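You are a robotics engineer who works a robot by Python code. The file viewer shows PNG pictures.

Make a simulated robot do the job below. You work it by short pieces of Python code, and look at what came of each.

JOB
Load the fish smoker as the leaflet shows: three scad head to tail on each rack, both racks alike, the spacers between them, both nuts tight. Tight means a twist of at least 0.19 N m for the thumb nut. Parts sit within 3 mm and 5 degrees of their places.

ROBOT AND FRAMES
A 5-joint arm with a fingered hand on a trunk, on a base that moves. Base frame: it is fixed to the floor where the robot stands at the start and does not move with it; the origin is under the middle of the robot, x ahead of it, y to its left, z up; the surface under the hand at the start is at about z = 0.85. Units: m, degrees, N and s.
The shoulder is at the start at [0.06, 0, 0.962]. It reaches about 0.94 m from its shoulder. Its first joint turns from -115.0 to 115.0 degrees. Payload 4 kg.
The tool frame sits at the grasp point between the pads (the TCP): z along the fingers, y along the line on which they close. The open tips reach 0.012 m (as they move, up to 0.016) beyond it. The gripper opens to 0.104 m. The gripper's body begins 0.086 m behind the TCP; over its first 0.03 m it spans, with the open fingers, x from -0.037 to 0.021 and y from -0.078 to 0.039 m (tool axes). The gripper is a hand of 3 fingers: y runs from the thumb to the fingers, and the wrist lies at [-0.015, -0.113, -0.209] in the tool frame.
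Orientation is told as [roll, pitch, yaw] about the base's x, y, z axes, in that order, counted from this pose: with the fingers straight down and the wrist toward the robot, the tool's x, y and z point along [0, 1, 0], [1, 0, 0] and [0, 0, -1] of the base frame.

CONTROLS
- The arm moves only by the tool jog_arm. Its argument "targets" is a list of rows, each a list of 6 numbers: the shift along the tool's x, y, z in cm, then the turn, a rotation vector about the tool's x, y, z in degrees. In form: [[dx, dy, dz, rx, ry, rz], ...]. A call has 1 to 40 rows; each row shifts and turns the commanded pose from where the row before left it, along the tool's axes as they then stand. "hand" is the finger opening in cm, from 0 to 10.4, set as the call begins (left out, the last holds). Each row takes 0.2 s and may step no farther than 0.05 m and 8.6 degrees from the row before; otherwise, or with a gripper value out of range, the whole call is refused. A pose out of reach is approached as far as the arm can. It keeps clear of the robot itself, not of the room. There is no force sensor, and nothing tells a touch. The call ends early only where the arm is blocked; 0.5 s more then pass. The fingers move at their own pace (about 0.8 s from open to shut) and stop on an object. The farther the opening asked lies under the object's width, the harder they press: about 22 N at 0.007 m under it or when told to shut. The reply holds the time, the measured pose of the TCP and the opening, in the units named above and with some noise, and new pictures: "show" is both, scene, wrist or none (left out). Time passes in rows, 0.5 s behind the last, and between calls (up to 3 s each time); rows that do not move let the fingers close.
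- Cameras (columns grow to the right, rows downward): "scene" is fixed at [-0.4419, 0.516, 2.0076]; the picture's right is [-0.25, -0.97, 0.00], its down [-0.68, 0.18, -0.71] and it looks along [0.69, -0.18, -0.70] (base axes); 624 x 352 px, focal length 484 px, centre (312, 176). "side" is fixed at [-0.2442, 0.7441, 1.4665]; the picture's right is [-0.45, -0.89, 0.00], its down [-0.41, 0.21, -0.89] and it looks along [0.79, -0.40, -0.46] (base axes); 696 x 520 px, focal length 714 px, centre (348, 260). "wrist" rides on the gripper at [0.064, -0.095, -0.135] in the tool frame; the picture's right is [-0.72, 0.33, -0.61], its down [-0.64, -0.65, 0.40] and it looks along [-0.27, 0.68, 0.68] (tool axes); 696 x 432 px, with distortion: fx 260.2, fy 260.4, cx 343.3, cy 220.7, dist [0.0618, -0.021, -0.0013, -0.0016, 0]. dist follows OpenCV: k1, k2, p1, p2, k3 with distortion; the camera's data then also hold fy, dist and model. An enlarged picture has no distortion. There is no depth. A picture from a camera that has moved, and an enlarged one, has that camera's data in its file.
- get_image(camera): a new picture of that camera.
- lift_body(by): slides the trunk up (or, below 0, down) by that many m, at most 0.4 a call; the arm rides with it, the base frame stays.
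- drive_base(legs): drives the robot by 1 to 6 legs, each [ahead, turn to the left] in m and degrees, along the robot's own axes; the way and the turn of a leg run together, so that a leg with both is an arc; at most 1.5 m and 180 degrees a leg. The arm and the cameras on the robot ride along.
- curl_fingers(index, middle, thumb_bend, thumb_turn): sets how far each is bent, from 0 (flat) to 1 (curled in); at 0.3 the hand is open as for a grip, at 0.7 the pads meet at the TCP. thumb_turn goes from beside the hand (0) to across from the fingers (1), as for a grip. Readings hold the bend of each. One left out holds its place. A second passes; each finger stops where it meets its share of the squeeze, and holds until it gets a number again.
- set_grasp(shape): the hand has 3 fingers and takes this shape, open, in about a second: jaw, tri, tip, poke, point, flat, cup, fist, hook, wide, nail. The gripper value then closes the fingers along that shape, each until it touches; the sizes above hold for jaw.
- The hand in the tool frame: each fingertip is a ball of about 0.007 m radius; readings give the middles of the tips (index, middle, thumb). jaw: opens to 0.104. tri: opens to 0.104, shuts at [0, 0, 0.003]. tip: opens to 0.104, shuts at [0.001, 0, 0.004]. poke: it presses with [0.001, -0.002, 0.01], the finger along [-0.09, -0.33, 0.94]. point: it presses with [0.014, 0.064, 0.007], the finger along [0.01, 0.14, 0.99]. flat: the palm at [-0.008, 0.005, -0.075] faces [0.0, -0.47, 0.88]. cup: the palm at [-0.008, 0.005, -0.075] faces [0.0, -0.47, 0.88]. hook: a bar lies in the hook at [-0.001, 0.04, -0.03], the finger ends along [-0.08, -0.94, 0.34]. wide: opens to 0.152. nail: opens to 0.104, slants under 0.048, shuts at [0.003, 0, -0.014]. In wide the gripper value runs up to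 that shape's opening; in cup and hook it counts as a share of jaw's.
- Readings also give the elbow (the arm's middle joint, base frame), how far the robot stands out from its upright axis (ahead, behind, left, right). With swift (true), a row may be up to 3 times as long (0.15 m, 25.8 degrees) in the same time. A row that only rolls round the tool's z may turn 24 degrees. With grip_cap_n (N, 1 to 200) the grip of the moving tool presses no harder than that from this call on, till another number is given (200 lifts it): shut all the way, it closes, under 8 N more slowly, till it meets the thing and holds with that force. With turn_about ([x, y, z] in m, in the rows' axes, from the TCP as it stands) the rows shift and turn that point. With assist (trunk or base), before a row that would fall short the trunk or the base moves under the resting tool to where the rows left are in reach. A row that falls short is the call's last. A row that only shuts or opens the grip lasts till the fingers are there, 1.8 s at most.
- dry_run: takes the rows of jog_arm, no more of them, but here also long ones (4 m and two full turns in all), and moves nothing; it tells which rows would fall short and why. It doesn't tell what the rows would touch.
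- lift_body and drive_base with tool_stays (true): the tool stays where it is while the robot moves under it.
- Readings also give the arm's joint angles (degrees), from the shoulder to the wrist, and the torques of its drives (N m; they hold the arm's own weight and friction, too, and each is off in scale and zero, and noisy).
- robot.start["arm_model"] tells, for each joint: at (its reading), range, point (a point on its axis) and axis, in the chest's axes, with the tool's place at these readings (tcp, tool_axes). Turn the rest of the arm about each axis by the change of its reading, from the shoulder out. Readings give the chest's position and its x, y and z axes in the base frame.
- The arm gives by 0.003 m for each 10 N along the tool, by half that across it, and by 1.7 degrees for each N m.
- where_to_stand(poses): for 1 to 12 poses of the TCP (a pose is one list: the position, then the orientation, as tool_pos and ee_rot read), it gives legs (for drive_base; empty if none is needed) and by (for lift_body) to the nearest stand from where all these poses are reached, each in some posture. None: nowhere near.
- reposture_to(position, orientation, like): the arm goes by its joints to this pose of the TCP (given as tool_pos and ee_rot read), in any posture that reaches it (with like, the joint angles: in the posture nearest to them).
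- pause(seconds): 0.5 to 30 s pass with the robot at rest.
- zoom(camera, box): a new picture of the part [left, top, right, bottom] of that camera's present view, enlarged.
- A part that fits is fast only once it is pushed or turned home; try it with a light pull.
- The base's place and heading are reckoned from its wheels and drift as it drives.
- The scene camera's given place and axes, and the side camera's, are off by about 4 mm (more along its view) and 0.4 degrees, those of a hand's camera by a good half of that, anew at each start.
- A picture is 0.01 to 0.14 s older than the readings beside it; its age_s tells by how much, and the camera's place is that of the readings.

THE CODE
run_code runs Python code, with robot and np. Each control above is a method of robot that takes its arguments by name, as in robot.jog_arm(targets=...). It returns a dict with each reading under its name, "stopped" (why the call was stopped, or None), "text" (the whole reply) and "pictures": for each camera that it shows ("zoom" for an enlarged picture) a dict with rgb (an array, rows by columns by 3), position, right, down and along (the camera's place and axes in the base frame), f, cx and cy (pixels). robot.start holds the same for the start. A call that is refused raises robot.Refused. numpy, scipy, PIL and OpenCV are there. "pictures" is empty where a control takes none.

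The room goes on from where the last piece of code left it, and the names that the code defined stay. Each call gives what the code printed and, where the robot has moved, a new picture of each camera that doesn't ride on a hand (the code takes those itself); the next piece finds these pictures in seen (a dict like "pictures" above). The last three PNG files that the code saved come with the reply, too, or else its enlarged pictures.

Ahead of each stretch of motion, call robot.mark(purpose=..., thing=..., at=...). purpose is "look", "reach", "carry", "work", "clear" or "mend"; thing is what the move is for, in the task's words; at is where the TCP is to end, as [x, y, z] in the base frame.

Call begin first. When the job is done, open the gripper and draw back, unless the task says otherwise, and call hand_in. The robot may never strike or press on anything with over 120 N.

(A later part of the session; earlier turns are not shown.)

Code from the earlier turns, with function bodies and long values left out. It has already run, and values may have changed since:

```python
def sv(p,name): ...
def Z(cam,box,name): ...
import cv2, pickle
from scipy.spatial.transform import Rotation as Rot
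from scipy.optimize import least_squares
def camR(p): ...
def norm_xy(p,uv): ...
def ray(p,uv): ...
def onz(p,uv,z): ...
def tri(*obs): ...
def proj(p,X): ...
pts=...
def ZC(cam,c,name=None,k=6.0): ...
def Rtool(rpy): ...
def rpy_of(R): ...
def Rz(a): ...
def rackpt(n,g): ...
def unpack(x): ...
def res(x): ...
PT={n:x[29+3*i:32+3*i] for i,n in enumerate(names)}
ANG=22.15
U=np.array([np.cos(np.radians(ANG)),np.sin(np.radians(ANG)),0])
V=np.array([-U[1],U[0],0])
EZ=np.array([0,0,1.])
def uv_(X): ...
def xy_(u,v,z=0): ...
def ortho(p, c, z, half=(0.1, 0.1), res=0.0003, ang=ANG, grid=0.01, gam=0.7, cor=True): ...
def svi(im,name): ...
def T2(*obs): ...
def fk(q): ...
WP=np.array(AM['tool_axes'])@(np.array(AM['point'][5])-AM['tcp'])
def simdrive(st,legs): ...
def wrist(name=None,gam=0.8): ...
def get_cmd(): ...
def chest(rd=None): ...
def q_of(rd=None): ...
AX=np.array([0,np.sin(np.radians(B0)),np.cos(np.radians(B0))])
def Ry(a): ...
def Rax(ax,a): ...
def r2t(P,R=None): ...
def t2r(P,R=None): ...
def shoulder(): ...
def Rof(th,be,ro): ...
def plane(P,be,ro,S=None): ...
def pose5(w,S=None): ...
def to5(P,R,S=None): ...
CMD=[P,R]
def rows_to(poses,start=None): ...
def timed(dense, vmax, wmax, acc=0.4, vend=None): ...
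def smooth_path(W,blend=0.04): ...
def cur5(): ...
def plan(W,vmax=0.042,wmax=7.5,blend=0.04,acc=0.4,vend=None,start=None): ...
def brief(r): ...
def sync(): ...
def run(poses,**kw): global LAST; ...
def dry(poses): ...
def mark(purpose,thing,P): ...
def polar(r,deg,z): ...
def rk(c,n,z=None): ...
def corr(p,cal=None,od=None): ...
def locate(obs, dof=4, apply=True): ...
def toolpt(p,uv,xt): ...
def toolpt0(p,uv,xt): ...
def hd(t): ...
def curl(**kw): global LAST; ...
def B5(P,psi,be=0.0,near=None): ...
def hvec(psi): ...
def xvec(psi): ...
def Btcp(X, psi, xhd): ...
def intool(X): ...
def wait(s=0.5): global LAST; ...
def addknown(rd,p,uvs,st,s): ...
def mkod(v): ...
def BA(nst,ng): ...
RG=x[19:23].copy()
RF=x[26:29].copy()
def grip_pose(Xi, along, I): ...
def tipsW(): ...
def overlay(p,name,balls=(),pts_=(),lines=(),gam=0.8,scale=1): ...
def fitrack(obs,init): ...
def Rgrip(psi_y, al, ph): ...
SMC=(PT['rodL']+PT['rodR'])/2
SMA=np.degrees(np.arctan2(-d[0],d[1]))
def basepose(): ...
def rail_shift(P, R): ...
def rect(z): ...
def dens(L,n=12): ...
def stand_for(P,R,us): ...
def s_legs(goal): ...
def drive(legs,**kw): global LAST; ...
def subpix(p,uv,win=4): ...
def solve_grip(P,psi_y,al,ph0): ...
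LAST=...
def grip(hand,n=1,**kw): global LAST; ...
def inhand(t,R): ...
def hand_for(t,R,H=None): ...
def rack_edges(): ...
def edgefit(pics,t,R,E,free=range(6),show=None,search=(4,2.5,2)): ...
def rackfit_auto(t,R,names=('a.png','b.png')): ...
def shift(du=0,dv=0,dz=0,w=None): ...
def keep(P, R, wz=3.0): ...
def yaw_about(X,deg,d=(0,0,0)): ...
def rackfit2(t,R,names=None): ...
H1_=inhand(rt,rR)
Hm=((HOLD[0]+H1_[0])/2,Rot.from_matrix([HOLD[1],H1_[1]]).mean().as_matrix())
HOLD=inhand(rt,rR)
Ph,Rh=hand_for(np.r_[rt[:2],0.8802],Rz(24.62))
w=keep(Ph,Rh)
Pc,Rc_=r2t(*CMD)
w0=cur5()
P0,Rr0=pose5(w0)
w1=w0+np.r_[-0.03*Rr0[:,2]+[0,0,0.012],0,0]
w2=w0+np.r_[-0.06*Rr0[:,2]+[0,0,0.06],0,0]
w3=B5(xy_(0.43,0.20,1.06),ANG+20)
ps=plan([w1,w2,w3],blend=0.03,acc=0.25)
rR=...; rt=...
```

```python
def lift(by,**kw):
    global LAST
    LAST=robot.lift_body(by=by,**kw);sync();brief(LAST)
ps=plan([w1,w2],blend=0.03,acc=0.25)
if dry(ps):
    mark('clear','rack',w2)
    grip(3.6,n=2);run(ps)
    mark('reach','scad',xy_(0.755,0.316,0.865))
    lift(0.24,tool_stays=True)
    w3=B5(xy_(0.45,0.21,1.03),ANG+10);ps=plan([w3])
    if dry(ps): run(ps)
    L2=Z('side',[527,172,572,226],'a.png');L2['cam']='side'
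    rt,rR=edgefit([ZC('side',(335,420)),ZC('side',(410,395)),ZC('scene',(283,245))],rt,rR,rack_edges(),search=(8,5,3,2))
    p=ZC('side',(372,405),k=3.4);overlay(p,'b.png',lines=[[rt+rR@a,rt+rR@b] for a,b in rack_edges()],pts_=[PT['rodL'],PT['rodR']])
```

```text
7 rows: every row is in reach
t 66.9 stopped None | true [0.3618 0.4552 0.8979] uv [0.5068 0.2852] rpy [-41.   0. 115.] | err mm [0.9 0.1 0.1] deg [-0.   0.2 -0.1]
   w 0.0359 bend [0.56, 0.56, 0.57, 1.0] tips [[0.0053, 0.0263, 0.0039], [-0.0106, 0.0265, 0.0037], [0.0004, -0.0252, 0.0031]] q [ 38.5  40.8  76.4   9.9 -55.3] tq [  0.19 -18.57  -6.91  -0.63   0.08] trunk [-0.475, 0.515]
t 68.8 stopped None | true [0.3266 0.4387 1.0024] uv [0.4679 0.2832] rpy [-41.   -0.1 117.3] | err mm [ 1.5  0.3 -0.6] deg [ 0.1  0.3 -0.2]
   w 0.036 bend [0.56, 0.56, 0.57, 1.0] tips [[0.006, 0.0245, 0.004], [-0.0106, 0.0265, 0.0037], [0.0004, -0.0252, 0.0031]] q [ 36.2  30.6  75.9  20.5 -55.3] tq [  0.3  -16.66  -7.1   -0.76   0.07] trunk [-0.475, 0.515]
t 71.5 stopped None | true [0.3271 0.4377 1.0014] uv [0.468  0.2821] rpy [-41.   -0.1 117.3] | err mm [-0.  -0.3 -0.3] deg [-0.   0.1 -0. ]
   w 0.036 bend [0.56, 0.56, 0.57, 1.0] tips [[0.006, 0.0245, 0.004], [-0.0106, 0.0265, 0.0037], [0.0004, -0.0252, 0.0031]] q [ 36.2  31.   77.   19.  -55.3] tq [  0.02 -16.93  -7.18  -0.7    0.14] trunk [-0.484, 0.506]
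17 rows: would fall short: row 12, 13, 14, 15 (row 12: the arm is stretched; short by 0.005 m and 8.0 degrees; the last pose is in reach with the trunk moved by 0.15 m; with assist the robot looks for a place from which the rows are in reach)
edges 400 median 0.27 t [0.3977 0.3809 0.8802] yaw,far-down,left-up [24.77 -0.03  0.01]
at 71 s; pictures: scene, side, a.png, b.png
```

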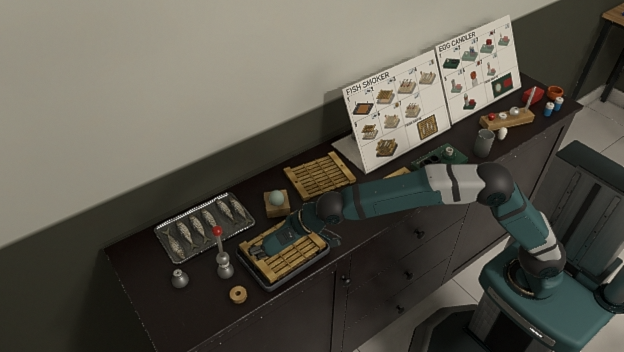

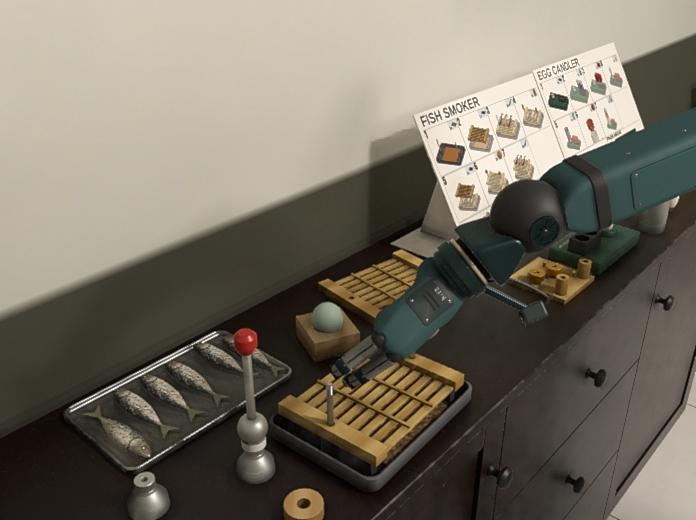

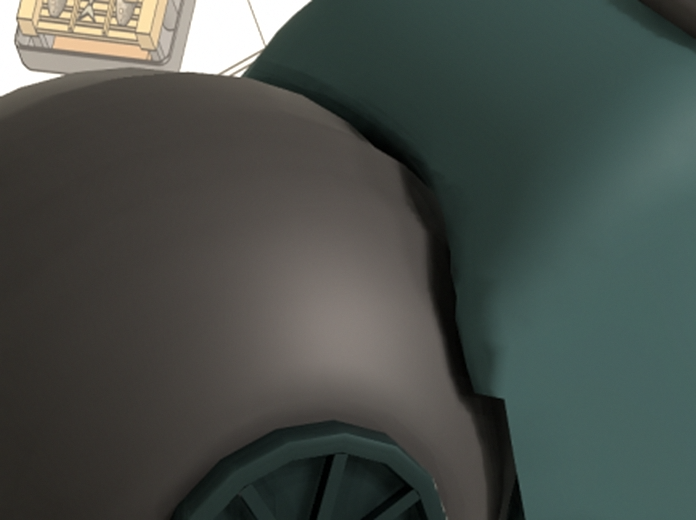

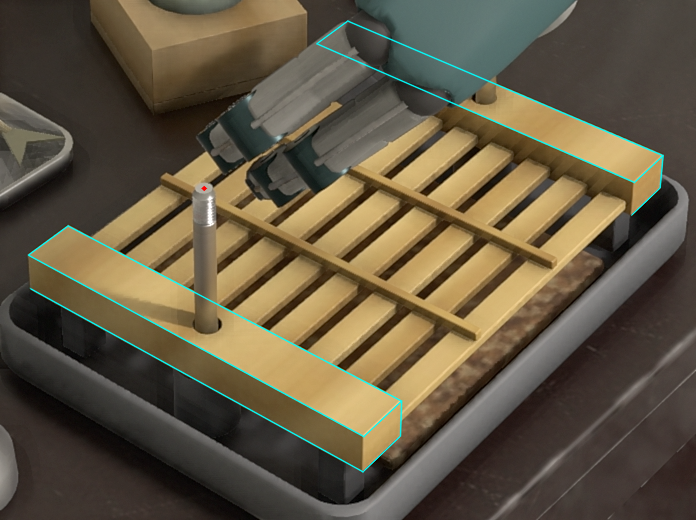

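```python
print(LAST['text']);RK1=(rt.copy(),rR.copy())
```

```text
time_s: 71.5
tool_pos: [0.3477, 0.4227, 1.0014]
ee_rot: [-41.0, -0.1, 114.7]
width: 0.036
shape: jaw
bend: [0.56, 0.56, 0.57, 1.0]
fingertips: [[0.006, 0.0245, 0.004], [-0.0106, 0.0265, 0.0037], [0.0004, -0.0252, 0.0031]]
joint angles: [36.2, 31.0, 0.0, 77.0, 0.0, 19.0, -55.3]
joint torques: [0.02, -16.93, -0.3, -7.18, -0.01, -0.7, 0.14]
elbow: [0.179, -0.0663, 1.2413]
out of reach, approached as far as the arm can: row 1
trunk travel left (down, up): [-0.484, 0.506]
robot x, y, heading: [0.1404, -0.3226, 109.8]
stands out: [0.693, 0.286, 0.326, 0.465]
chest position: [0.144, -0.3215, 0.9719]
chest axes: [[-0.3405, 0.9402, 0.0], [-0.9402, -0.3405, 0.0], [0.0, 0.0, 1.0]]
at 71 s; pictures: none, as the robot has not moved
```

```python
LU,LF=0.3415,0.3567
def armpts(P,R,S):
    Wp=P+R@WP;d=Wp-S;D=np.linalg.norm(d);r=np.hypot(*d[:2]);e=np.r_[d[:2]/r,0]
    if D>LU+LF: return None
    el=np.arctan2(d[2],r)+np.arccos((LU**2+D**2-LF**2)/(2*LU*D));E=S+LU*(np.cos(el)*e+np.sin(el)*EZ)
    f=(Wp-E)/LF;a=R@AX;q6=np.degrees(np.arctan2(a@e,a[2])-np.arctan2(f@e,f[2]))%360
    return E,Wp,D,(q6+180)%360-180
def segd(a,b,c,d):
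    t=np.linspace(0,1,25)[:,None];return np.linalg.norm((a+(b-a)*t)[:,None]-(c+(d-c)*t)[None],axis=2).min()
red=T2(*pts['red'])[0];egg=xy_(0.672,0.117,0.893)
OBS={'pinhead':(red-[0,0,0.02],red-[0,0,0.012],0.018),'pinstem':(np.r_[red[:2],0.9],red,0.007),'pinball':(np.r_[red[:2],0.87],np.r_[red[:2],0.92],0.025),'egg':(egg,egg-[0,0,0.02],0.024),
'rodL':(PT['rodL']-[0,0,0.06],PT['rodL']-[0,0,0.004],0.004),'rodR':(PT['rodR']-[0,0,0.06],PT['rodR']-[0,0,0.004],0.004),'leaflet':(PT['leafBL'],PT['leafTL'],0.004),'leaftop':(PT['leafTL'],PT['leafTL']-0.6*V,0.004)}
def clear(P,R,S):
    A=armpts(P,R,S)
    if A is None: return 'unreachable'
    E,Wp,D,q6=A;T=lambda v:P+R@np.array(v)
    caps={'upper':(S,E,0.055),'fore':(E,Wp,0.045),'wrist':(Wp,Wp,0.052),'flange':(Wp,Wp+0.09*R@AX,0.045),'palm':(Wp+0.1*R@AX,T([-0.003,0.02,-0.088]),0.03),'thumb':(T([0.01,-0.03,-0.095]),T([0.02,-0.025,-0.05]),0.018),'cam':(T([0.066,-0.1,-0.14]),T([0.068,-0.108,-0.15]),0.024),'bracket':(T([0.066,-0.1,-0.14]),Wp+0.06*R@AX,0.014)}
    m=min((segd(a,b,c,d)-r-r2,k,k2) for k,(a,b,r) in caps.items() for k2,(c,d,r2) in OBS.items())
    return round(float(m[0]),3),m[1],m[2],'D',round(float(D),3),'q6',round(float(q6))
def Rfish(axis,be,skew=10,flip=False):
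    # hand pitched to 'be' about the pinch line; fish axis 'axis' lies 'skew' to the left of the hand's h
    return Rz(axis+(180 if flip else 0))@Rof(0,be,skew)
for zs in (1.12,1.2,1.28):
  print('shoulder z',zs)
  for nm,u_,v_,z_,be,fl in [('f2',0.755,0.40,0.865,28,0),('f3',0.755,0.358,0.865,28,0),('f1',0.708,0.444,0.865,28,0),('f1',0.708,0.444,0.865,20,0),('L',0.495,0.254,0.90,28,1),('R',0.5,0.152,0.90,28,1),('Ltop',0.495,0.254,0.945,20,0),('Mid',0.527,0.203,0.9,28,0)]:
    R=Rfish(ANG,be,10,fl);P=xy_(u_,v_,z_)-R@[0.024,-0.002,-0.003];Wp=uv_(P+R@WP);S=xy_(0.04,Wp[1],zs);print('  ',nm,be,clear(P,R,S),'vs',round(Wp[1],3))
```

```text
shoulder z 1.12
   f2 28 (0.038, 'fore', 'pinhead', 'D', 0.632, 'q6', 34) vs 0.355
   f3 28 (0.051, 'fore', 'pinhead', 'D', 0.632, 'q6', 34) vs 0.313
   f1 28 (0.021, 'wrist', 'pinhead', 'D', 0.585, 'q6', 26) vs 0.399
   f1 20 (0.045, 'fore', 'pinhead', 'D', 0.615, 'q6', 40) vs 0.399
   L 28 (0.007, 'thumb', 'rodL', 'D', 0.539, 'q6', 79) vs 0.299
   R 28 (0.02, 'thumb', 'rodR', 'D', 0.544, 'q6', 80) vs 0.197
   Ltop 20 (0.043, 'thumb', 'rodL', 'D', 0.405, 'q6', 25) vs 0.209
   Mid 28 (0.033, 'palm', 'rodR', 'D', 0.403, 'q6', 9) vs 0.158
shoulder z 1.2
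   f2 28 (0.044, 'fore', 'pinhead', 'D', 0.642, 'q6', 29) vs 0.355
   f3 28 (0.057, 'fore', 'pinhead', 'D', 0.642, 'q6', 29) vs 0.313
   f1 28 (0.021, 'wrist', 'pinhead', 'D', 0.595, 'q6', 20) vs 0.399
   f1 20 (0.05, 'fore', 'pinhead', 'D', 0.624, 'q6', 34) vs 0.399
   L 28 (0.007, 'thumb', 'rodL', 'D', 0.545, 'q6', 72) vs 0.299
   R 28 (0.02, 'thumb', 'rodR', 'D', 0.55, 'q6', 72) vs 0.197
   Ltop 20 (0.043, 'thumb', 'rodL', 'D', 0.403, 'q6', 13) vs 0.209
   Mid 28 (0.033, 'palm', 'rodR', 'D', 0.411, 'q6', -2) vs 0.158
shoulder z 1.28
   f2 28 (0.047, 'fore', 'pinhead', 'D', 0.661, 'q6', 26) vs 0.355
   f3 28 (0.059, 'fore', 'pinhead', 'D', 0.661, 'q6', 26) vs 0.313
   f1 28 (0.021, 'wrist', 'pinhead', 'D', 0.616, 'q6', 16) vs 0.399
   f1 20 (0.05, 'wrist', 'pinhead', 'D', 0.643, 'q6', 31) vs 0.399
   L 28 (0.007, 'thumb', 'rodL', 'D', 0.563, 'q6', 66) vs 0.299
   R 28 (0.02, 'thumb', 'rodR', 'D', 0.568, 'q6', 67) vs 0.197
   Ltop 20 (0.043, 'thumb', 'rodL', 'D', 0.416, 'q6', 3) vs 0.209
   Mid 28 (0.033, 'palm', 'rodR', 'D', 0.434, 'q6', -10) vs 0.158
at 71 s; pictures: none, as the robot has not moved
```

```python
mark('reach','scad',xy_(0.755,0.316,0.865))
lift(0.14)
w3=B5(xy_(0.45,0.19,1.07),ANG-10);ps=plan([w3],wmax=8.3,acc=0.6)
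if dry(ps):
    curl(index=0.75,middle=1.0,thumb_bend=0.64,thumb_turn=0.5)
    run(ps);print(hd(LAST['fingertips']))
    legs=s_legs(np.r_[xy_(0.04,0.211)[:2],ANG+90]);print(legs);drive(legs,tool_stays=True);print(LAST['text'].split('elbow')[1][:120])
    L2=Z('side',[527,172,572,226],'a.png');L2['cam']='side';W10=wrist('b.png');print(hd(LAST['fingertips']))
```

```text
t 73.7 stopped None | true [0.3274 0.4393 1.1414] uv [0.4689 0.2834] rpy [-41.   -0.1 117.3] | err mm [ 0.3  1.2 -0.3] deg [-0.   0.1 -0. ]
   w 0.036 bend [0.56, 0.56, 0.57, 1.0] tips [[0.006, 0.0245, 0.004], [-0.0106, 0.0265, 0.0037], [0.0004, -0.0252, 0.0031]] q [ 36.2  31.1  76.9  19.  -55.3] tq [  0.37 -17.14  -7.62  -0.66   0.11] trunk [-0.624, 0.366]
17 rows: every row is in reach
bend [0.75, 0.79, 0.65, 0.86] w 0.0098 stopped None tips [[0.0057, -0.0036, -0.0024], [-0.0099, -0.0094, -0.0148], [0.0247, -0.0169, 0.0019]]
   x,h,d [[5.7, -1.4, -4.1], [-9.9, 1.4, -17.5], [24.7, -14.6, -8.7]]
t 78.8 stopped None | true [0.3441 0.3465 1.0702] uv [0.4494 0.1912] rpy [-0. 37. 12.] | err mm [-1.   0.9  0.2] deg [-0.   0.  -0.1]
   w 0.0353 bend [0.75, 1.0, 0.44, 0.66] tips [[0.0057, -0.0036, -0.0024], [-0.011, -0.0066, -0.0575], [0.0534, -0.016, -0.0092]] q [44.9 52.5 40.5 87.  55.6] tq [ -0.15 -20.31  -6.35   0.02   0.04] trunk [-0.624, 0.366]
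[[  5.7     -1.4309  -4.0832]
 [-11.      29.3308 -49.895 ]
 [ 53.4     -7.2423 -16.9761]]
[[0.2813, -3.37], [0.2813, 3.04]]
stopped None
base uv [0.0443 0.2083] 89.39412956419355
t 90.7 stopped None | true [0.3483 0.3435 1.0705] uv [0.4521 0.1868] rpy [-0.1 36.8 11.8] | err mm [ 0.8  0.7 -0.9] deg [-0.1 -0.1  0. ]
   w 0.0436 bend [0.75, 1.0, 0.43, 0.58] tips [[0.0057, -0.0036, -0.0024], [-0.011, -0.0066, -0.0575], [0.0619, -0.0132, -0.0133]] q [102.6  13.6 103.1  63.2  -2.9] tq [  0.44 -11.24  -6.1    0.11   0.06] trunk [-0.624, 0.366]
: [0.0713, 0.2798, 1.4318]
trunk travel left (down, up): [-0.624, 0.366]
robot x, y, heading: [-0.0272, 0.2108, 108.9]
s
[[  5.7     -1.4309  -4.0832]
 [-11.      29.3308 -49.895 ]
 [ 61.9     -2.5388 -18.5657]]
at 91 s; pictures: scene, side, a.png, b.png
```

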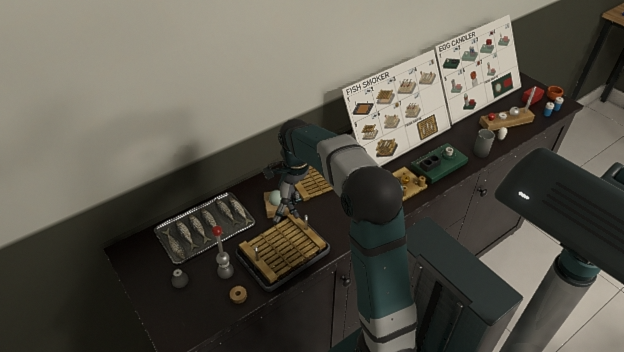

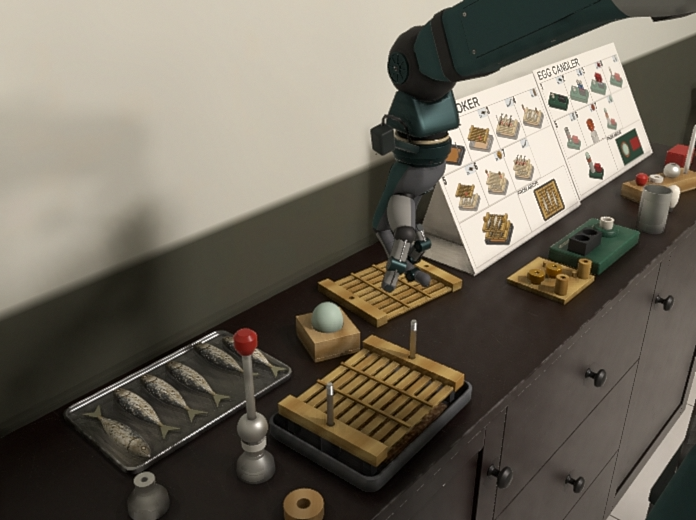

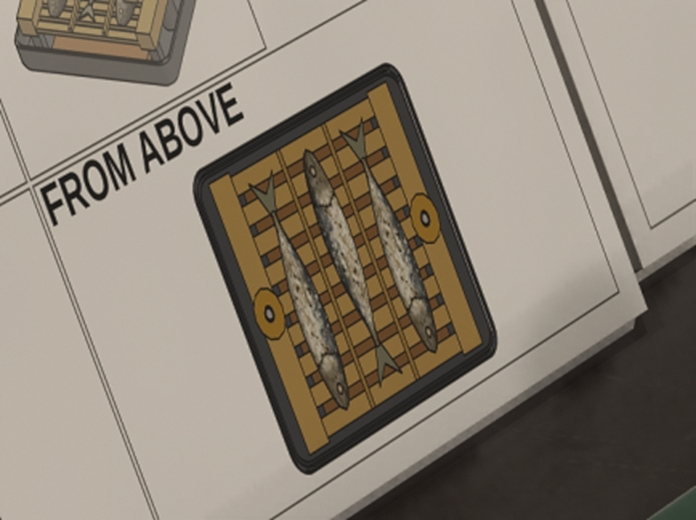

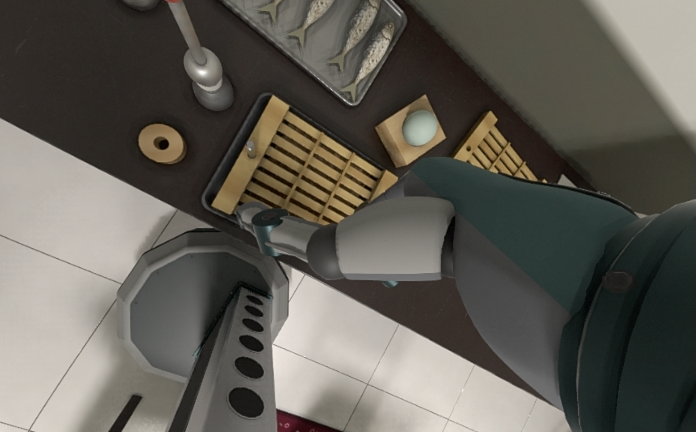

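```python
src=np.array([(209,181),(229,172),(308,455),(329,445),(367,92),(386,83),(465,354),(482,345)],np.float32)
dst=np.array([rackpt(n,RG)[:2] for n in ('Lfl','Lfr','Lnl','Lnr','Rfl','Rfr','Rnl','Rnr')])
px=np.c_[440-dst[:,1]*4000,360-dst[:,0]*4000].astype(np.float32)
Hh,_=cv2.findHomography(src,px);im=cv2.warpPerspective(np.ascontiguousarray(L2['rgb']),Hh,(880,720),flags=cv2.INTER_CUBIC)
for g in range(-100,101,10):
    i=360-g*4;j=440-g*4;col=(255,0,0) if g==0 else (0,255,255)
    if 0<=i<720: im[i,::8]=col;cv2.putText(im,str(g),(2,i-2),0,0.35,(255,255,0),1)
    im[::8,j]=col;cv2.putText(im,str(g),(j+2,10),0,0.35,(255,255,0),1)
svi(im,'a.png')
WZ=ZC('wrist',(310,125),'b.png',k=1.8)
for n in ('Lfl','Lfr','Lnl','Rfr'): print(n,proj(corr(WZ),RK1[0]+RK1[1]@rackpt(n,RG))[0].round(0))
print(proj(corr(WZ),[PT['rodL'],rk(RF,'Lh'),rk(RF,'Lfl')]).round(0))
```

```text
Lfl [271. 158.]
Lfr [301. 177.]
Lnl [159. 361.]
Rfr [502. 307.]
[[226. 247.]
 [631. 254.]
 [669. 186.]]
at 91 s; pictures: a.png, b.png
```

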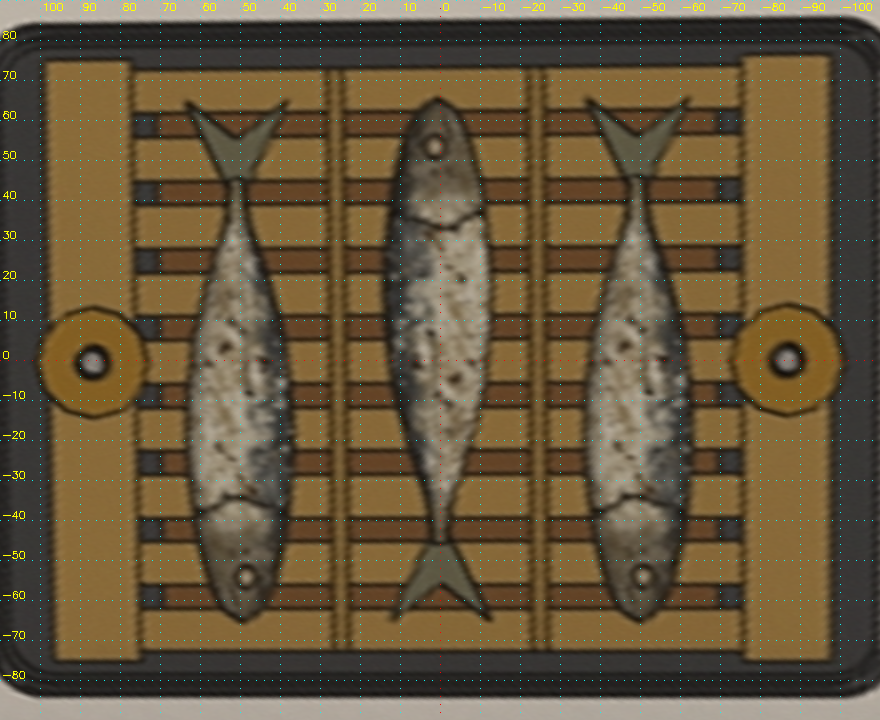

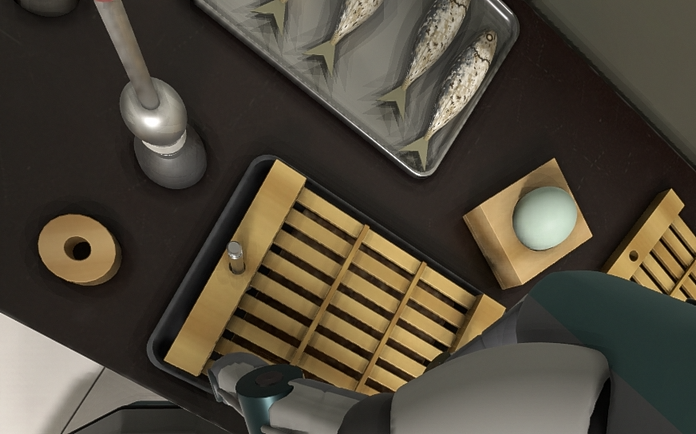

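```python
def r1(n): return RK1[0]+RK1[1]@rackpt(n,RG)
obs=[(r1('Lfl'),WZ,subpix(WZ,(276,158))),(r1('Lfr'),WZ,subpix(WZ,(307,178))),(r1('Lnl'),WZ,subpix(WZ,(163,360))),(r1('Rfr'),WZ,subpix(WZ,(507,308))),(PT['rodL'],WZ,(232,247)),(rk(RF,'Lh'),WZ,(636,255)),(rk(RF,'Lfl'),WZ,subpix(WZ,(673,187)))]
locate(obs,6,False);locate(obs,3);b=basepose();print(uv_(b[:2]),b[2]-ANG)
FZ=0.8625
FS=ZC('side',(228,372));FC=ZC('scene',(218,218));
c=xy_(0.735,0.285)
svi(ortho(FC,c,FZ,(0.085,0.09),0.00025,grid=0.01),'a.png');svi(ortho(FS,c,FZ,(0.085,0.09),0.00025,grid=0.01),'b.png')
WF=Z('wrist',[240,0,420,112],'c.png');WF['cam']='wrist'
```

```text
drift dx,dy,dyaw,dz,rx,ry [-0.0184  0.0167  2.8688 -0.0009  0.2469 -0.0318] res [ 0.1  0.2 -0.6 -0.4  0.6  0.6  0.5 -0.2 -0.1 -0.4 -1.8  0.4  1.3  0.1]
drift dx,dy,dyaw,dz,rx,ry [-0.0185  0.0173  2.8823] res [ 0.2  0.1 -0.5 -0.5  0.9  0.3 -0.  -0.3  0.4 -0.1 -2.6  0.4  0.6  0.2]
[0.0427 0.2086] 89.64983403277384
at 91 s; pictures: a.png, b.png, c.png
```

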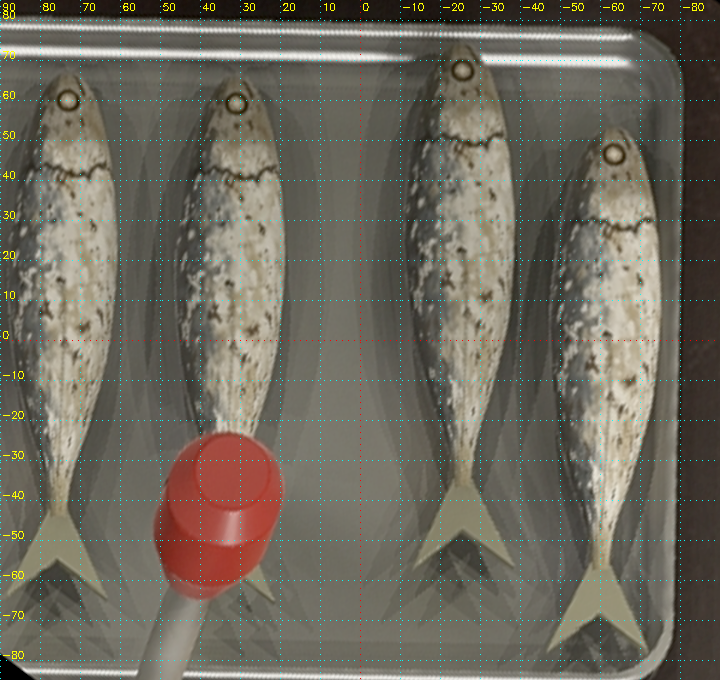

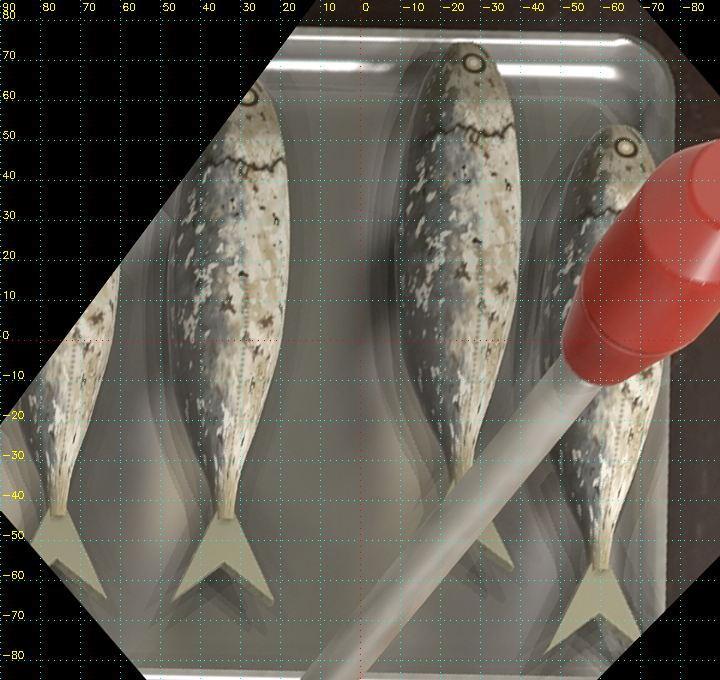

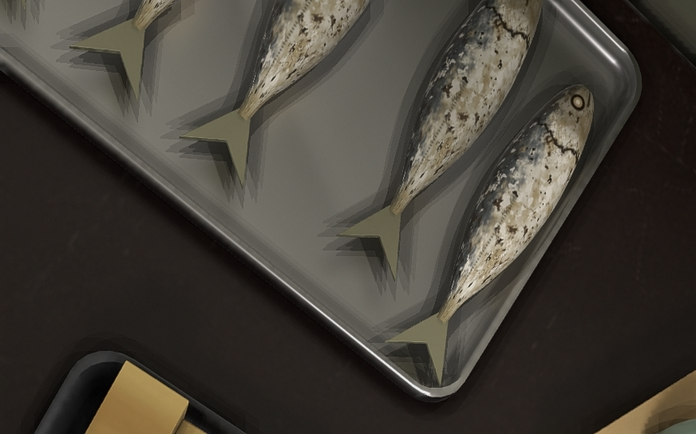

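```python
def fish_from(notch,yaw,z=FZ):  # centre of length and heading of the head
    ax=ANG+yaw;return dict(c=xy_(0.735+notch[0]/1000,0.285+notch[1]/1000,z)+0.056*hvec(ax),ax=ax)
FISH={3:fish_from((-54.5,75.7),-1.2),4:fish_from((-55.5,34.2),-1.5),5:fish_from((-47.5,-25.6),0.3),6:fish_from((-68,-59.4),-1.7)}
def pinch5(X,nrm,be,I,T):
    # pose with the middle of the tips I,T (tool frame) at X and the line I->T (seen from above) at yaw nrm
    I=np.array(I);T=np.array(T);mid=(I+T)/2
    def f(v):
        P,R=pose5(np.r_[v[:3],be,v[3]]);d=R@(T-I)
        return np.r_[100*(P+R@mid-X),((np.degrees(np.arctan2(d[1],d[0]))-nrm+180)%360-180)*0.1]
    ro0=(plane(X,be,0)+90-nrm+180)%360-180
    v=least_squares(f,np.r_[X,ro0]).x;return np.r_[v[:3],be,v[3]]
def pathclear(ps):
    S=shoulder();r=[clear(P,R,S) for P,R in ps]
    if any(isinstance(k,str) for k in r): print('unreachable');return
    print('clearance',min(r,key=lambda k:k[0]),'max D',max(k[4] for k in r),'q6',min(k[6] for k in r),max(k[6] for k in r))
def fromhd(x_,h,d): return np.array([x_,h*AX[2]+d*AX[1],-h*AX[1]+d*AX[2]])/1000
f=FISH[4];X=f['c']+0.015*hvec(f['ax'])+[0,0,0.0025]
wg=pinch5(X,f['ax']+90,30,LAST['fingertips'][0],fromhd(49,-1,-8));print(wg)
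ps=plan([np.r_[xy_(0.68,0.265,0.99),20,wg[4]],wg+[0,0,0.035,0,0]],blend=0.08,vend=0.25);pathclear(ps)
if dry(ps):
    mark('reach','scad',wg)
    curl(thumb_bend=0.72,thumb_turn=0.58);run(ps,grip_cap_n=6);print(hd(LAST['fingertips']))
    P1=ZC('side',(228,355));P2=ZC('scene',(212,212));P3=ZC('wrist',(290,260),k=2.0)
    def fishlines(f):
        e=hvec(f['ax']);n=xvec(f['ax']);s=np.array([0,5,10,20,30,45,55,65,75,85,95,105,110]);w_=np.array([0,11,16,21.5,24,25.5,25,23.5,21,17,11.5,6,4.5])/2
        a=[f['c']+(65-k)/1000*e+j/1000*n for k,j in zip(s,w_)];b=[f['c']+(65-k)/1000*e-j/1000*n for k,j in zip(s,w_)]
        return [a+[f['c']-0.065*e+0.0125*n,f['c']-0.056*e,f['c']-0.065*e-0.0125*n]+b[::-1]]
    for p,n in ((P1,'a.png'),(P2,'b.png'),(P3,'c.png')): overlay(p,n,tipsW()[[0,2]],lines=fishlines(FISH[4])+fishlines(FISH[3]))
```

```text
[ 0.5879  0.5524  0.8593 30.      4.4859]
clearance (0.072, 'cam', 'pinhead', 'D', 0.62, 'q6', 35) max D 0.622 q6 34 68
12 rows: every row is in reach
bend [0.75, 1.0, 0.76, 0.68] w 0.0293 stopped None tips [[0.0057, -0.0036, -0.0024], [-0.011, -0.0066, -0.0575], [0.0486, -0.0031, -0.008]]
   x,h,d [[5.7, -1.4, -4.1], [-11.0, 29.3, -49.9], [48.6, 2.3, -8.3]]
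t 94.5 stopped None | true [0.5878 0.5531 0.8927] uv [0.7529 0.2906] rpy [ 2.3  7.1 18.9] | err mm [-0.2  0.6 -1.6] deg [0. 0. 0.]
   w 0.0305 bend [0.75, 1.0, 0.75, 0.67] tips [[0.0057, -0.0036, -0.0024], [-0.011, -0.0066, -0.0575], [0.0499, -0.0053, -0.0081]] q [89.4 55.8 66.4 27.8  4.5] tq [  0.13 -21.09  -6.04  -0.51   0.11] trunk [-0.624, 0.366]
[[  5.7     -1.4309  -4.0832]
 [-11.      29.3308 -49.895 ]
 [ 49.9      0.6414  -9.6586]]
at 94 s; pictures: scene, side, a.png, b.png, c.png
```

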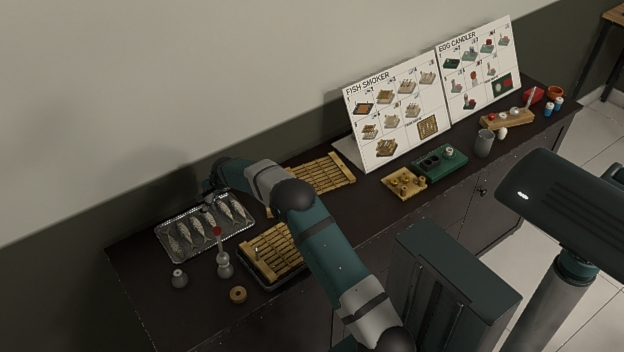

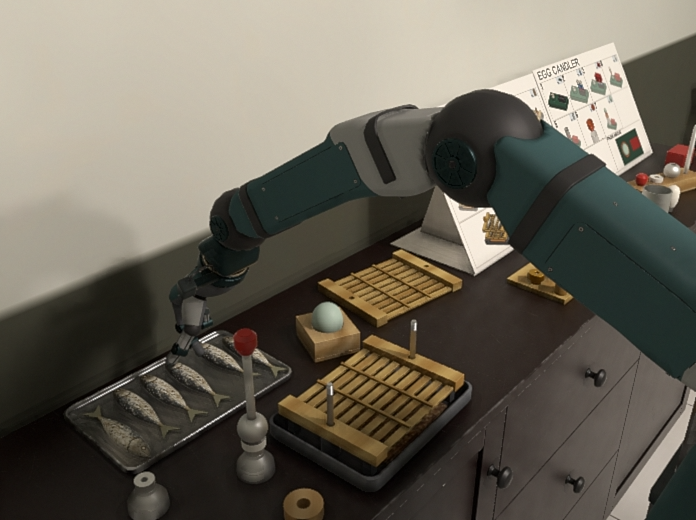

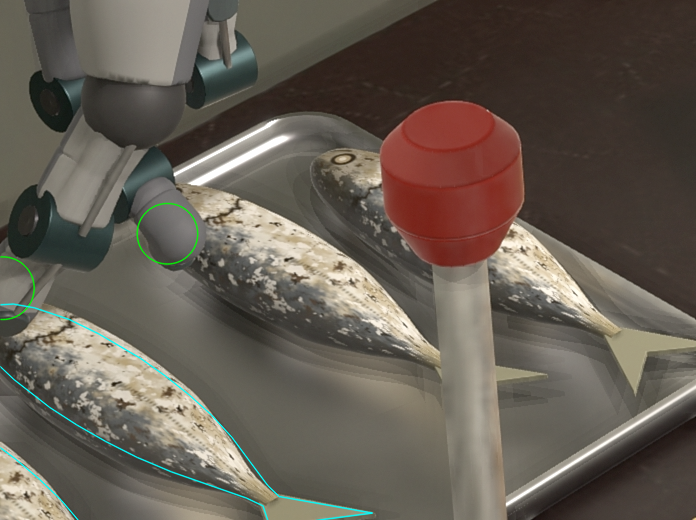

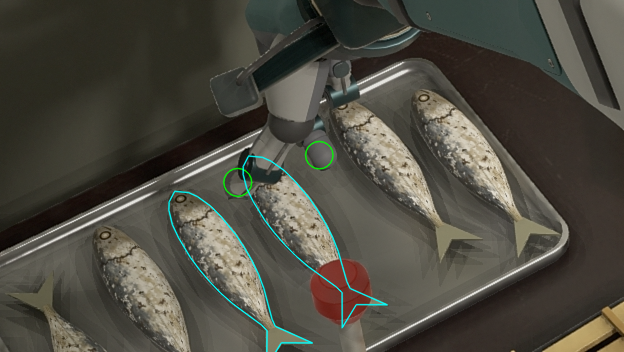

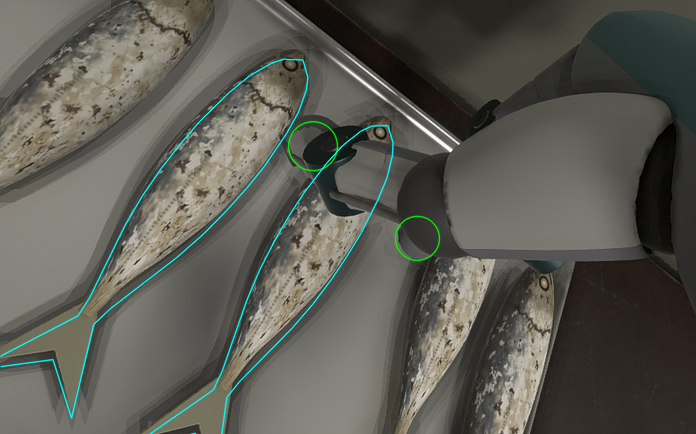

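```python
I_=LAST['fingertips'][0];T_=LAST['fingertips'][2]
X=f['c']+0.015*hvec(f['ax'])+[0,0,0.0035]+0.0008*V
wg=pinch5(X,f['ax']+90,30,I_,T_);print(wg-cur5())
run(plan([wg],vmax=0.014,vend=0.2));print(hd(LAST['fingertips']),(tipsW()-f['c'])@Rz(f['ax']))
P1=ZC('side',(200,372));overlay(P1,'a.png',tipsW()[[0,2]],lines=fishlines(FISH[4]))
curl(thumb_bend=0.715,thumb_turn=0.71);wait(0.6)
P1=ZC('side',(200,372));P3=ZC('wrist',(290,260),k=2.0)
for p,n in ((P1,'b.png'),(P3,'c.png')): overlay(p,n,tipsW()[[0,2]],lines=fishlines(FISH[4]))
```

```text
[-0.0001  0.0004 -0.0349  0.     -0.8522]
t 96.2 stopped None | true [0.5879 0.553  0.8565] uv [0.753  0.2905] rpy [ 1.9  7.  19.6] | err mm [ 0.   0.1 -2.9] deg [ 0.1 -0.  -0. ]
   w 0.0306 bend [0.75, 1.0, 0.74, 0.67] tips [[0.0057, -0.0036, -0.0024], [-0.011, -0.0066, -0.0575], [0.0516, -0.0054, -0.0081]] q [89.3 59.1 66.1 24.7  3.7] tq [  0.05 -20.78  -6.48  -0.35   0.07] trunk [-0.624, 0.366]
[[  5.7     -1.4309  -4.0832]
 [-11.      29.3308 -49.895 ]
 [ 51.6      0.5616  -9.7188]] [[ 0.0151 -0.0211 -0.003 ]
 [ 0.0184 -0.0397  0.0515]
 [ 0.015   0.0246  0.0044]]
bend [0.75, 1.0, 0.43, 0.74] w 0.024 stopped None tips [[0.0048, -0.0044, -0.0036], [-0.011, -0.0066, -0.0575], [0.0441, -0.0101, -0.0049]]
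   x,h,d [[4.8, -1.3, -5.5], [-11.0, 29.3, -49.9], [44.1, -5.1, -10.0]]
t 98.2 bend [0.76, 1.0, 0.43, 0.74] x,h,d [[5.0, -2.6, -6.1], [-11.0, 29.3, -49.9], [44.9, -4.4, -9.1]]
at 98 s; pictures: scene, side, a.png, b.png, c.png
```

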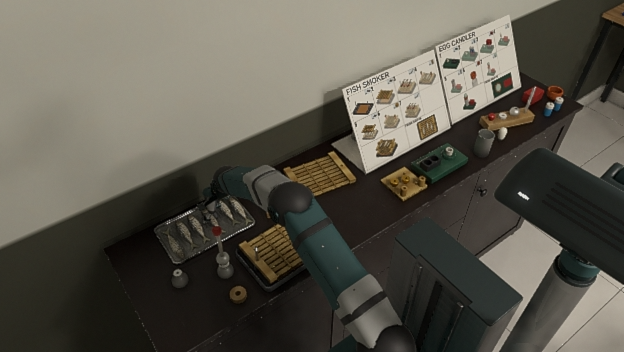

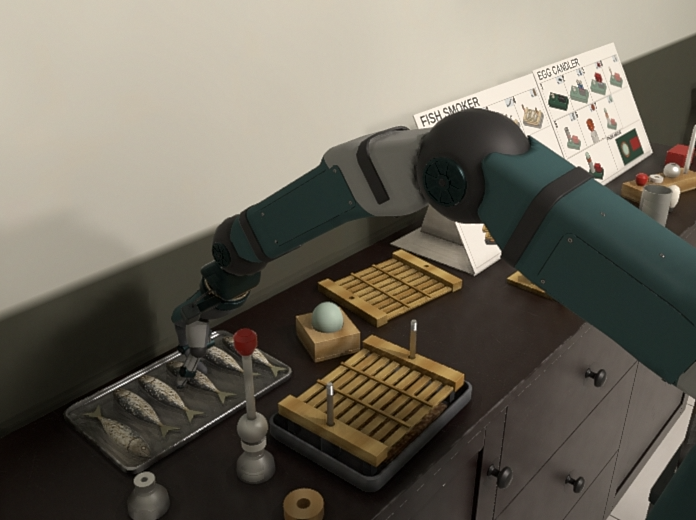

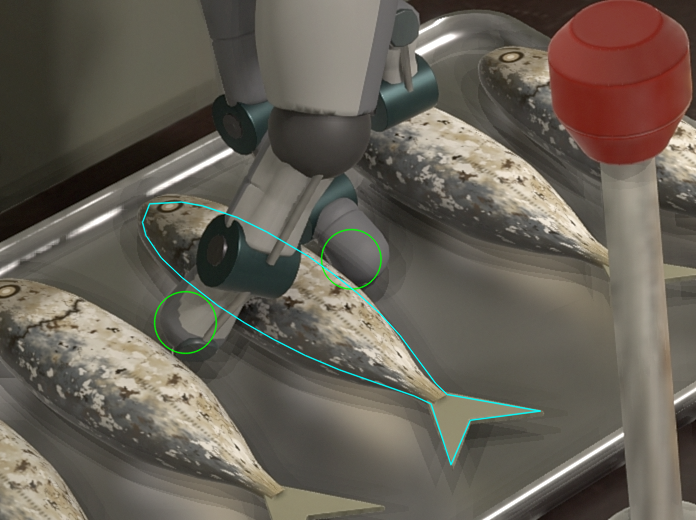

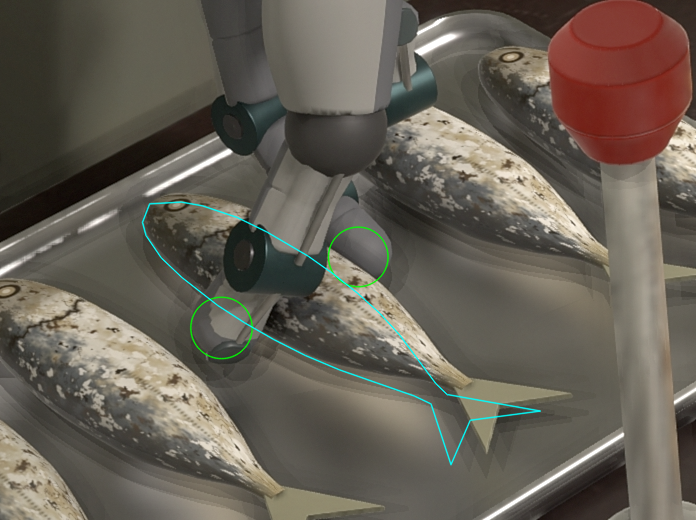

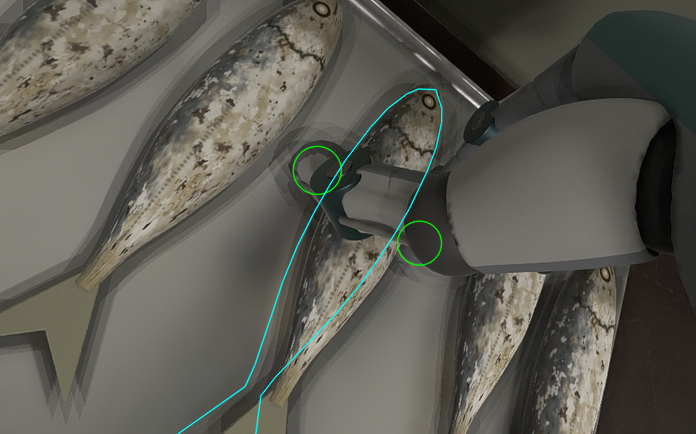

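```python
mark('carry','scad',RK1[0]+[0,0,0.016])
run(plan([cur5()+[0,0,0.03,0,0]],vmax=0.012,acc=0.25));print(hd(LAST['fingertips']))
P1=ZC('side',(205,355),'a.png');P2=ZC('scene',(212,212),'b.png');P3=ZC('wrist',(300,270),'c.png',k=1.6)
```

```text
t 99.9 stopped None | true [0.5875 0.5526 0.8875] uv [0.7525 0.2904] rpy [ 1.9  7.  19.6] | err mm [-0.4 -0.2 -1.9] deg [ 0.1 -0.  -0. ]
   w 0.0221 bend [0.75, 1.0, 0.73, 0.75] tips [[0.0043, -0.0043, -0.0026], [-0.011, -0.0066, -0.0575], [0.0415, -0.0079, -0.005]] q [89.3 56.2 66.4 27.4  3.7] tq [ -0.21 -21.22  -6.21  -0.51   0.13] trunk [-0.624, 0.366]
[[  4.3     -1.8697  -4.6642]
 [-11.      29.3308 -49.895 ]
 [ 41.5     -3.3006  -8.7473]]
at 100 s; pictures: scene, side, a.png, b.png, c.png
```

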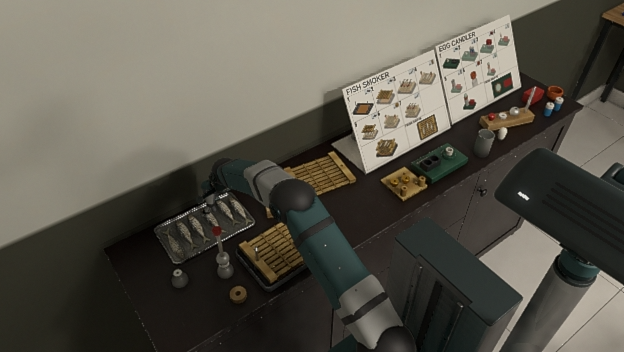

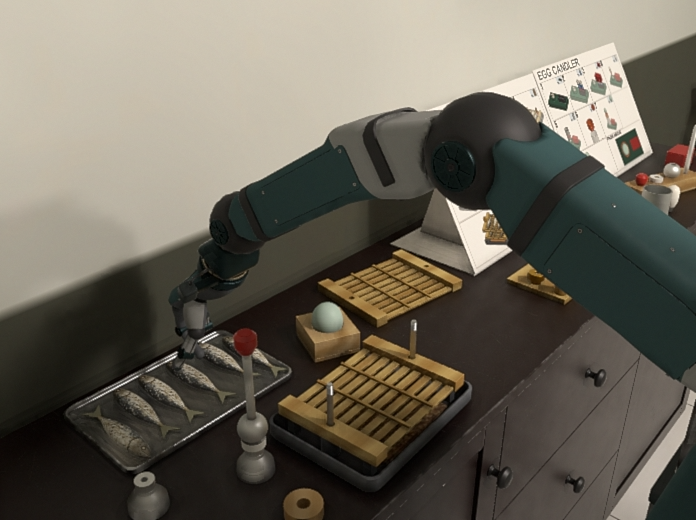

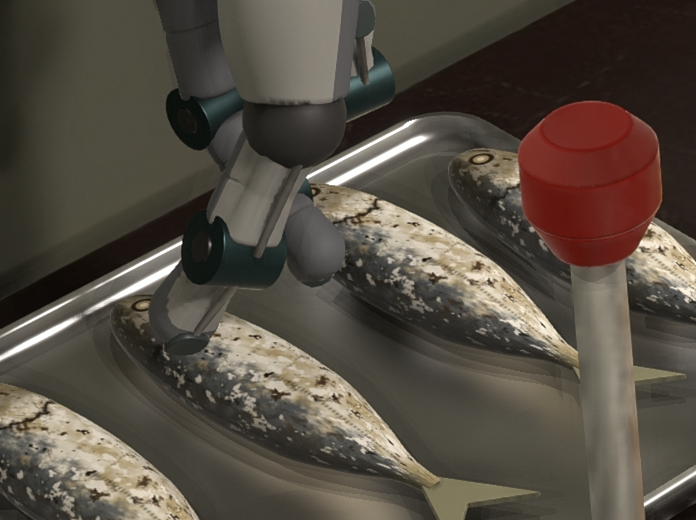

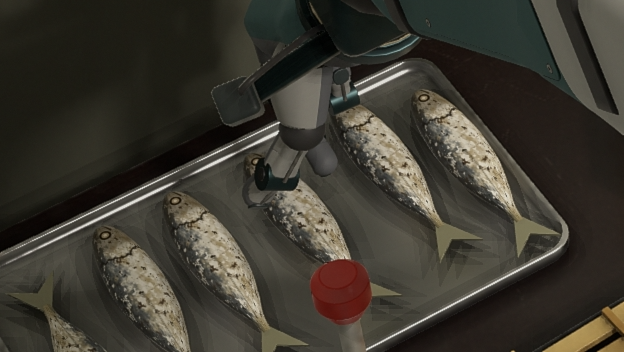

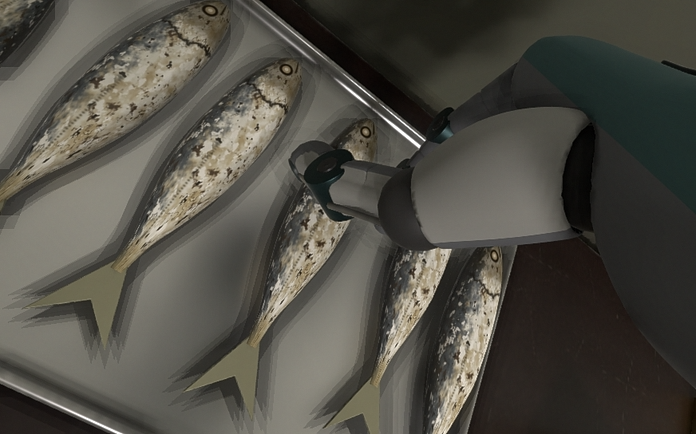

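```python
for n,a,b in [('ttip',(183,313),(258,194)),('tIP',(233,253),(278,179)),('tMCP',(295,120),(302,133)),('itip',(317,256),(324,163))]:
    X,e=T2((P1,a),(P2,b));print(n,hd([intool(X)]).round(1),(1000*uv_(X-FISH[4]['c'])).round(1),e)
for n,a in [('tIPface',(201,244)),('iPIPface',(187,117))]: print(n,hd([toolpt(P1,a,0.042 if n[0]=='t' else 0.022)]))
c=xy_(0.735,0.285);svi(ortho(ZC('side',(195,380)),c+0.04*V,FZ,(0.085,0.05),0.00025,grid=0.01),'a.png');svi(ortho(P2,c+0.04*V,FZ,(0.085,0.05),0.00025,grid=0.01),'b.png')
```

```text
ttip [[ 43.2  -4.4 -10. ]] [10.3 16.  32.9] [0.5, 0.5]
tIP [[ 35.6  -5.4 -31. ]] [-1.4  8.3 50.3] [0.9, 0.9]
tMCP [[ 21.7   4.3 -62.4]] [-9.4 -6.2 81.8] [0.6, 0.6]
itip [[ 4.4 -2.6 -3.4]] [ 13.3 -22.8  26.8] [0.2, 0.2]
tIPface [[ 42.      -0.1335 -32.6347]]
iPIPface [[ 22.      33.4445 -24.1859]]
at 100 s; pictures: a.png, b.png
```

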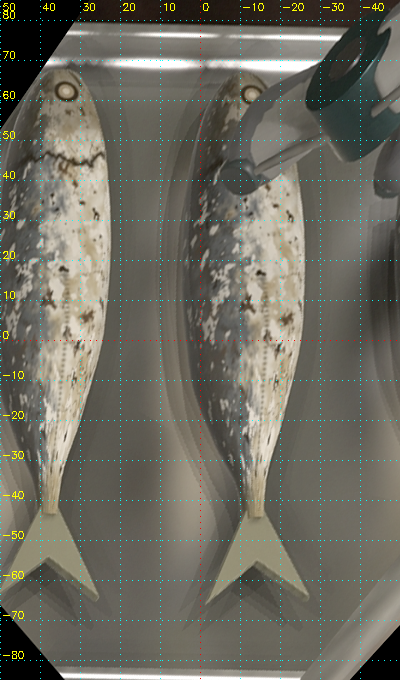

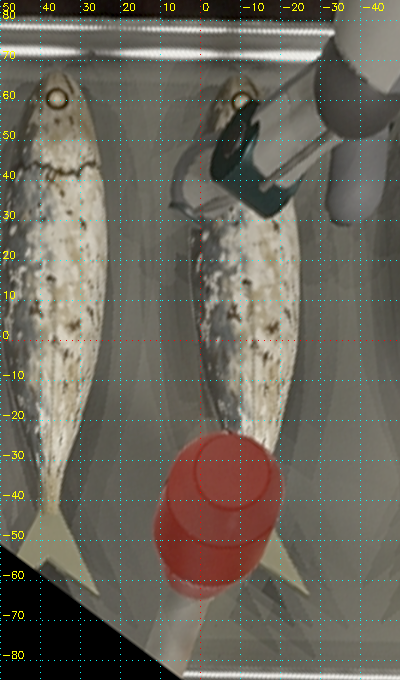

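```python
FISH[4]=f=fish_from((-56,25.8),2.3)
mark('mend','scad',f['c']+0.015*hvec(f['ax']))
curl(thumb_bend=0.72,thumb_turn=0.55)
if hd(LAST['fingertips'])[2,0]<47.5: wait(0.7)
I_=[0.0057,-0.0036,-0.0024];T_=LAST['fingertips'][2]
# line up the pinch as it will be when closed; keep the index 2 mm off the flank
Tc=fromhd(43,-3.5,-8.7);X=f['c']+0.015*hvec(f['ax'])+[0,0,0.0035]-0.0022*xvec(f['ax'])
wg=pinch5(X,f['ax']+90,30,I_,Tc);print(wg-cur5())
run(plan([wg+[0,0,0.018,0,0],wg],vmax=0.012,vend=0.2,blend=0.008));print(hd(LAST['fingertips']),(tipsW()-f['c'])@Rz(f['ax']))
curl(thumb_bend=0.73,thumb_turn=0.80);wait(0.6)
P1=ZC('side',(200,372));P3=ZC('wrist',(290,260),k=2.0)
for p,n in ((P1,'b.png'),(P3,'c.png')): overlay(p,n,tipsW()[[0,2]],lines=fishlines(FISH[4]))
```

```text
bend [0.75, 1.0, 0.74, 0.75] w 0.0223 stopped None tips [[0.0043, -0.0043, -0.0026], [-0.011, -0.0066, -0.0575], [0.0428, -0.0061, -0.0046]]
   x,h,d [[4.3, -1.9, -4.7], [-11.0, 29.3, -49.9], [42.8, -2.1, -7.3]]
t 101.6 bend [0.75, 1.0, 0.74, 0.75] x,h,d [[4.3, -1.9, -4.7], [-11.0, 29.3, -49.9], [42.8, -2.1, -7.3]]
[ 0.002  -0.0029 -0.0287  0.      1.0172]
t 103.3 stopped None | true [0.5902 0.55   0.8603] uv [0.754  0.2869] rpy [ 2.4  6.8 18.6] | err mm [ 0.4  0.  -0.4] deg [ 0.1 -0.2  0.1]
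   w 0.0234 bend [0.75, 1.0, 0.71, 0.74] tips [[0.0043, -0.0043, -0.0026], [-0.011, -0.0066, -0.0575], [0.0441, -0.0083, -0.0045]] q [89.6 59.  66.  24.7  4.6] tq [ -0.18 -21.31  -5.95  -0.52   0.02] trunk [-0.624, 0.366]
[[  4.3     -1.8697  -4.6642]
 [-11.      29.3308 -49.895 ]
 [ 44.1     -3.9209  -8.5887]] [[ 0.0145 -0.0224  0.0011]
 [ 0.0168 -0.0403  0.0552]
 [ 0.015   0.0175  0.0051]]
bend [0.76, 1.0, 0.42, 0.8] w 0.0177 stopped None tips [[0.0054, -0.0058, -0.0047], [-0.011, -0.0066, -0.0575], [0.0371, -0.0112, -0.0019]]
   x,h,d [[5.4, -1.8, -7.2], [-11.0, 29.3, -49.9], [37.1, -7.8, -8.3]]
t 105.0 bend [0.76, 1.0, 0.42, 0.81] x,h,d [[6.0, -2.3, -8.5], [-11.0, 29.3, -49.9], [37.1, -7.8, -8.3]]
at 105 s; pictures: scene, side, b.png, c.png
```

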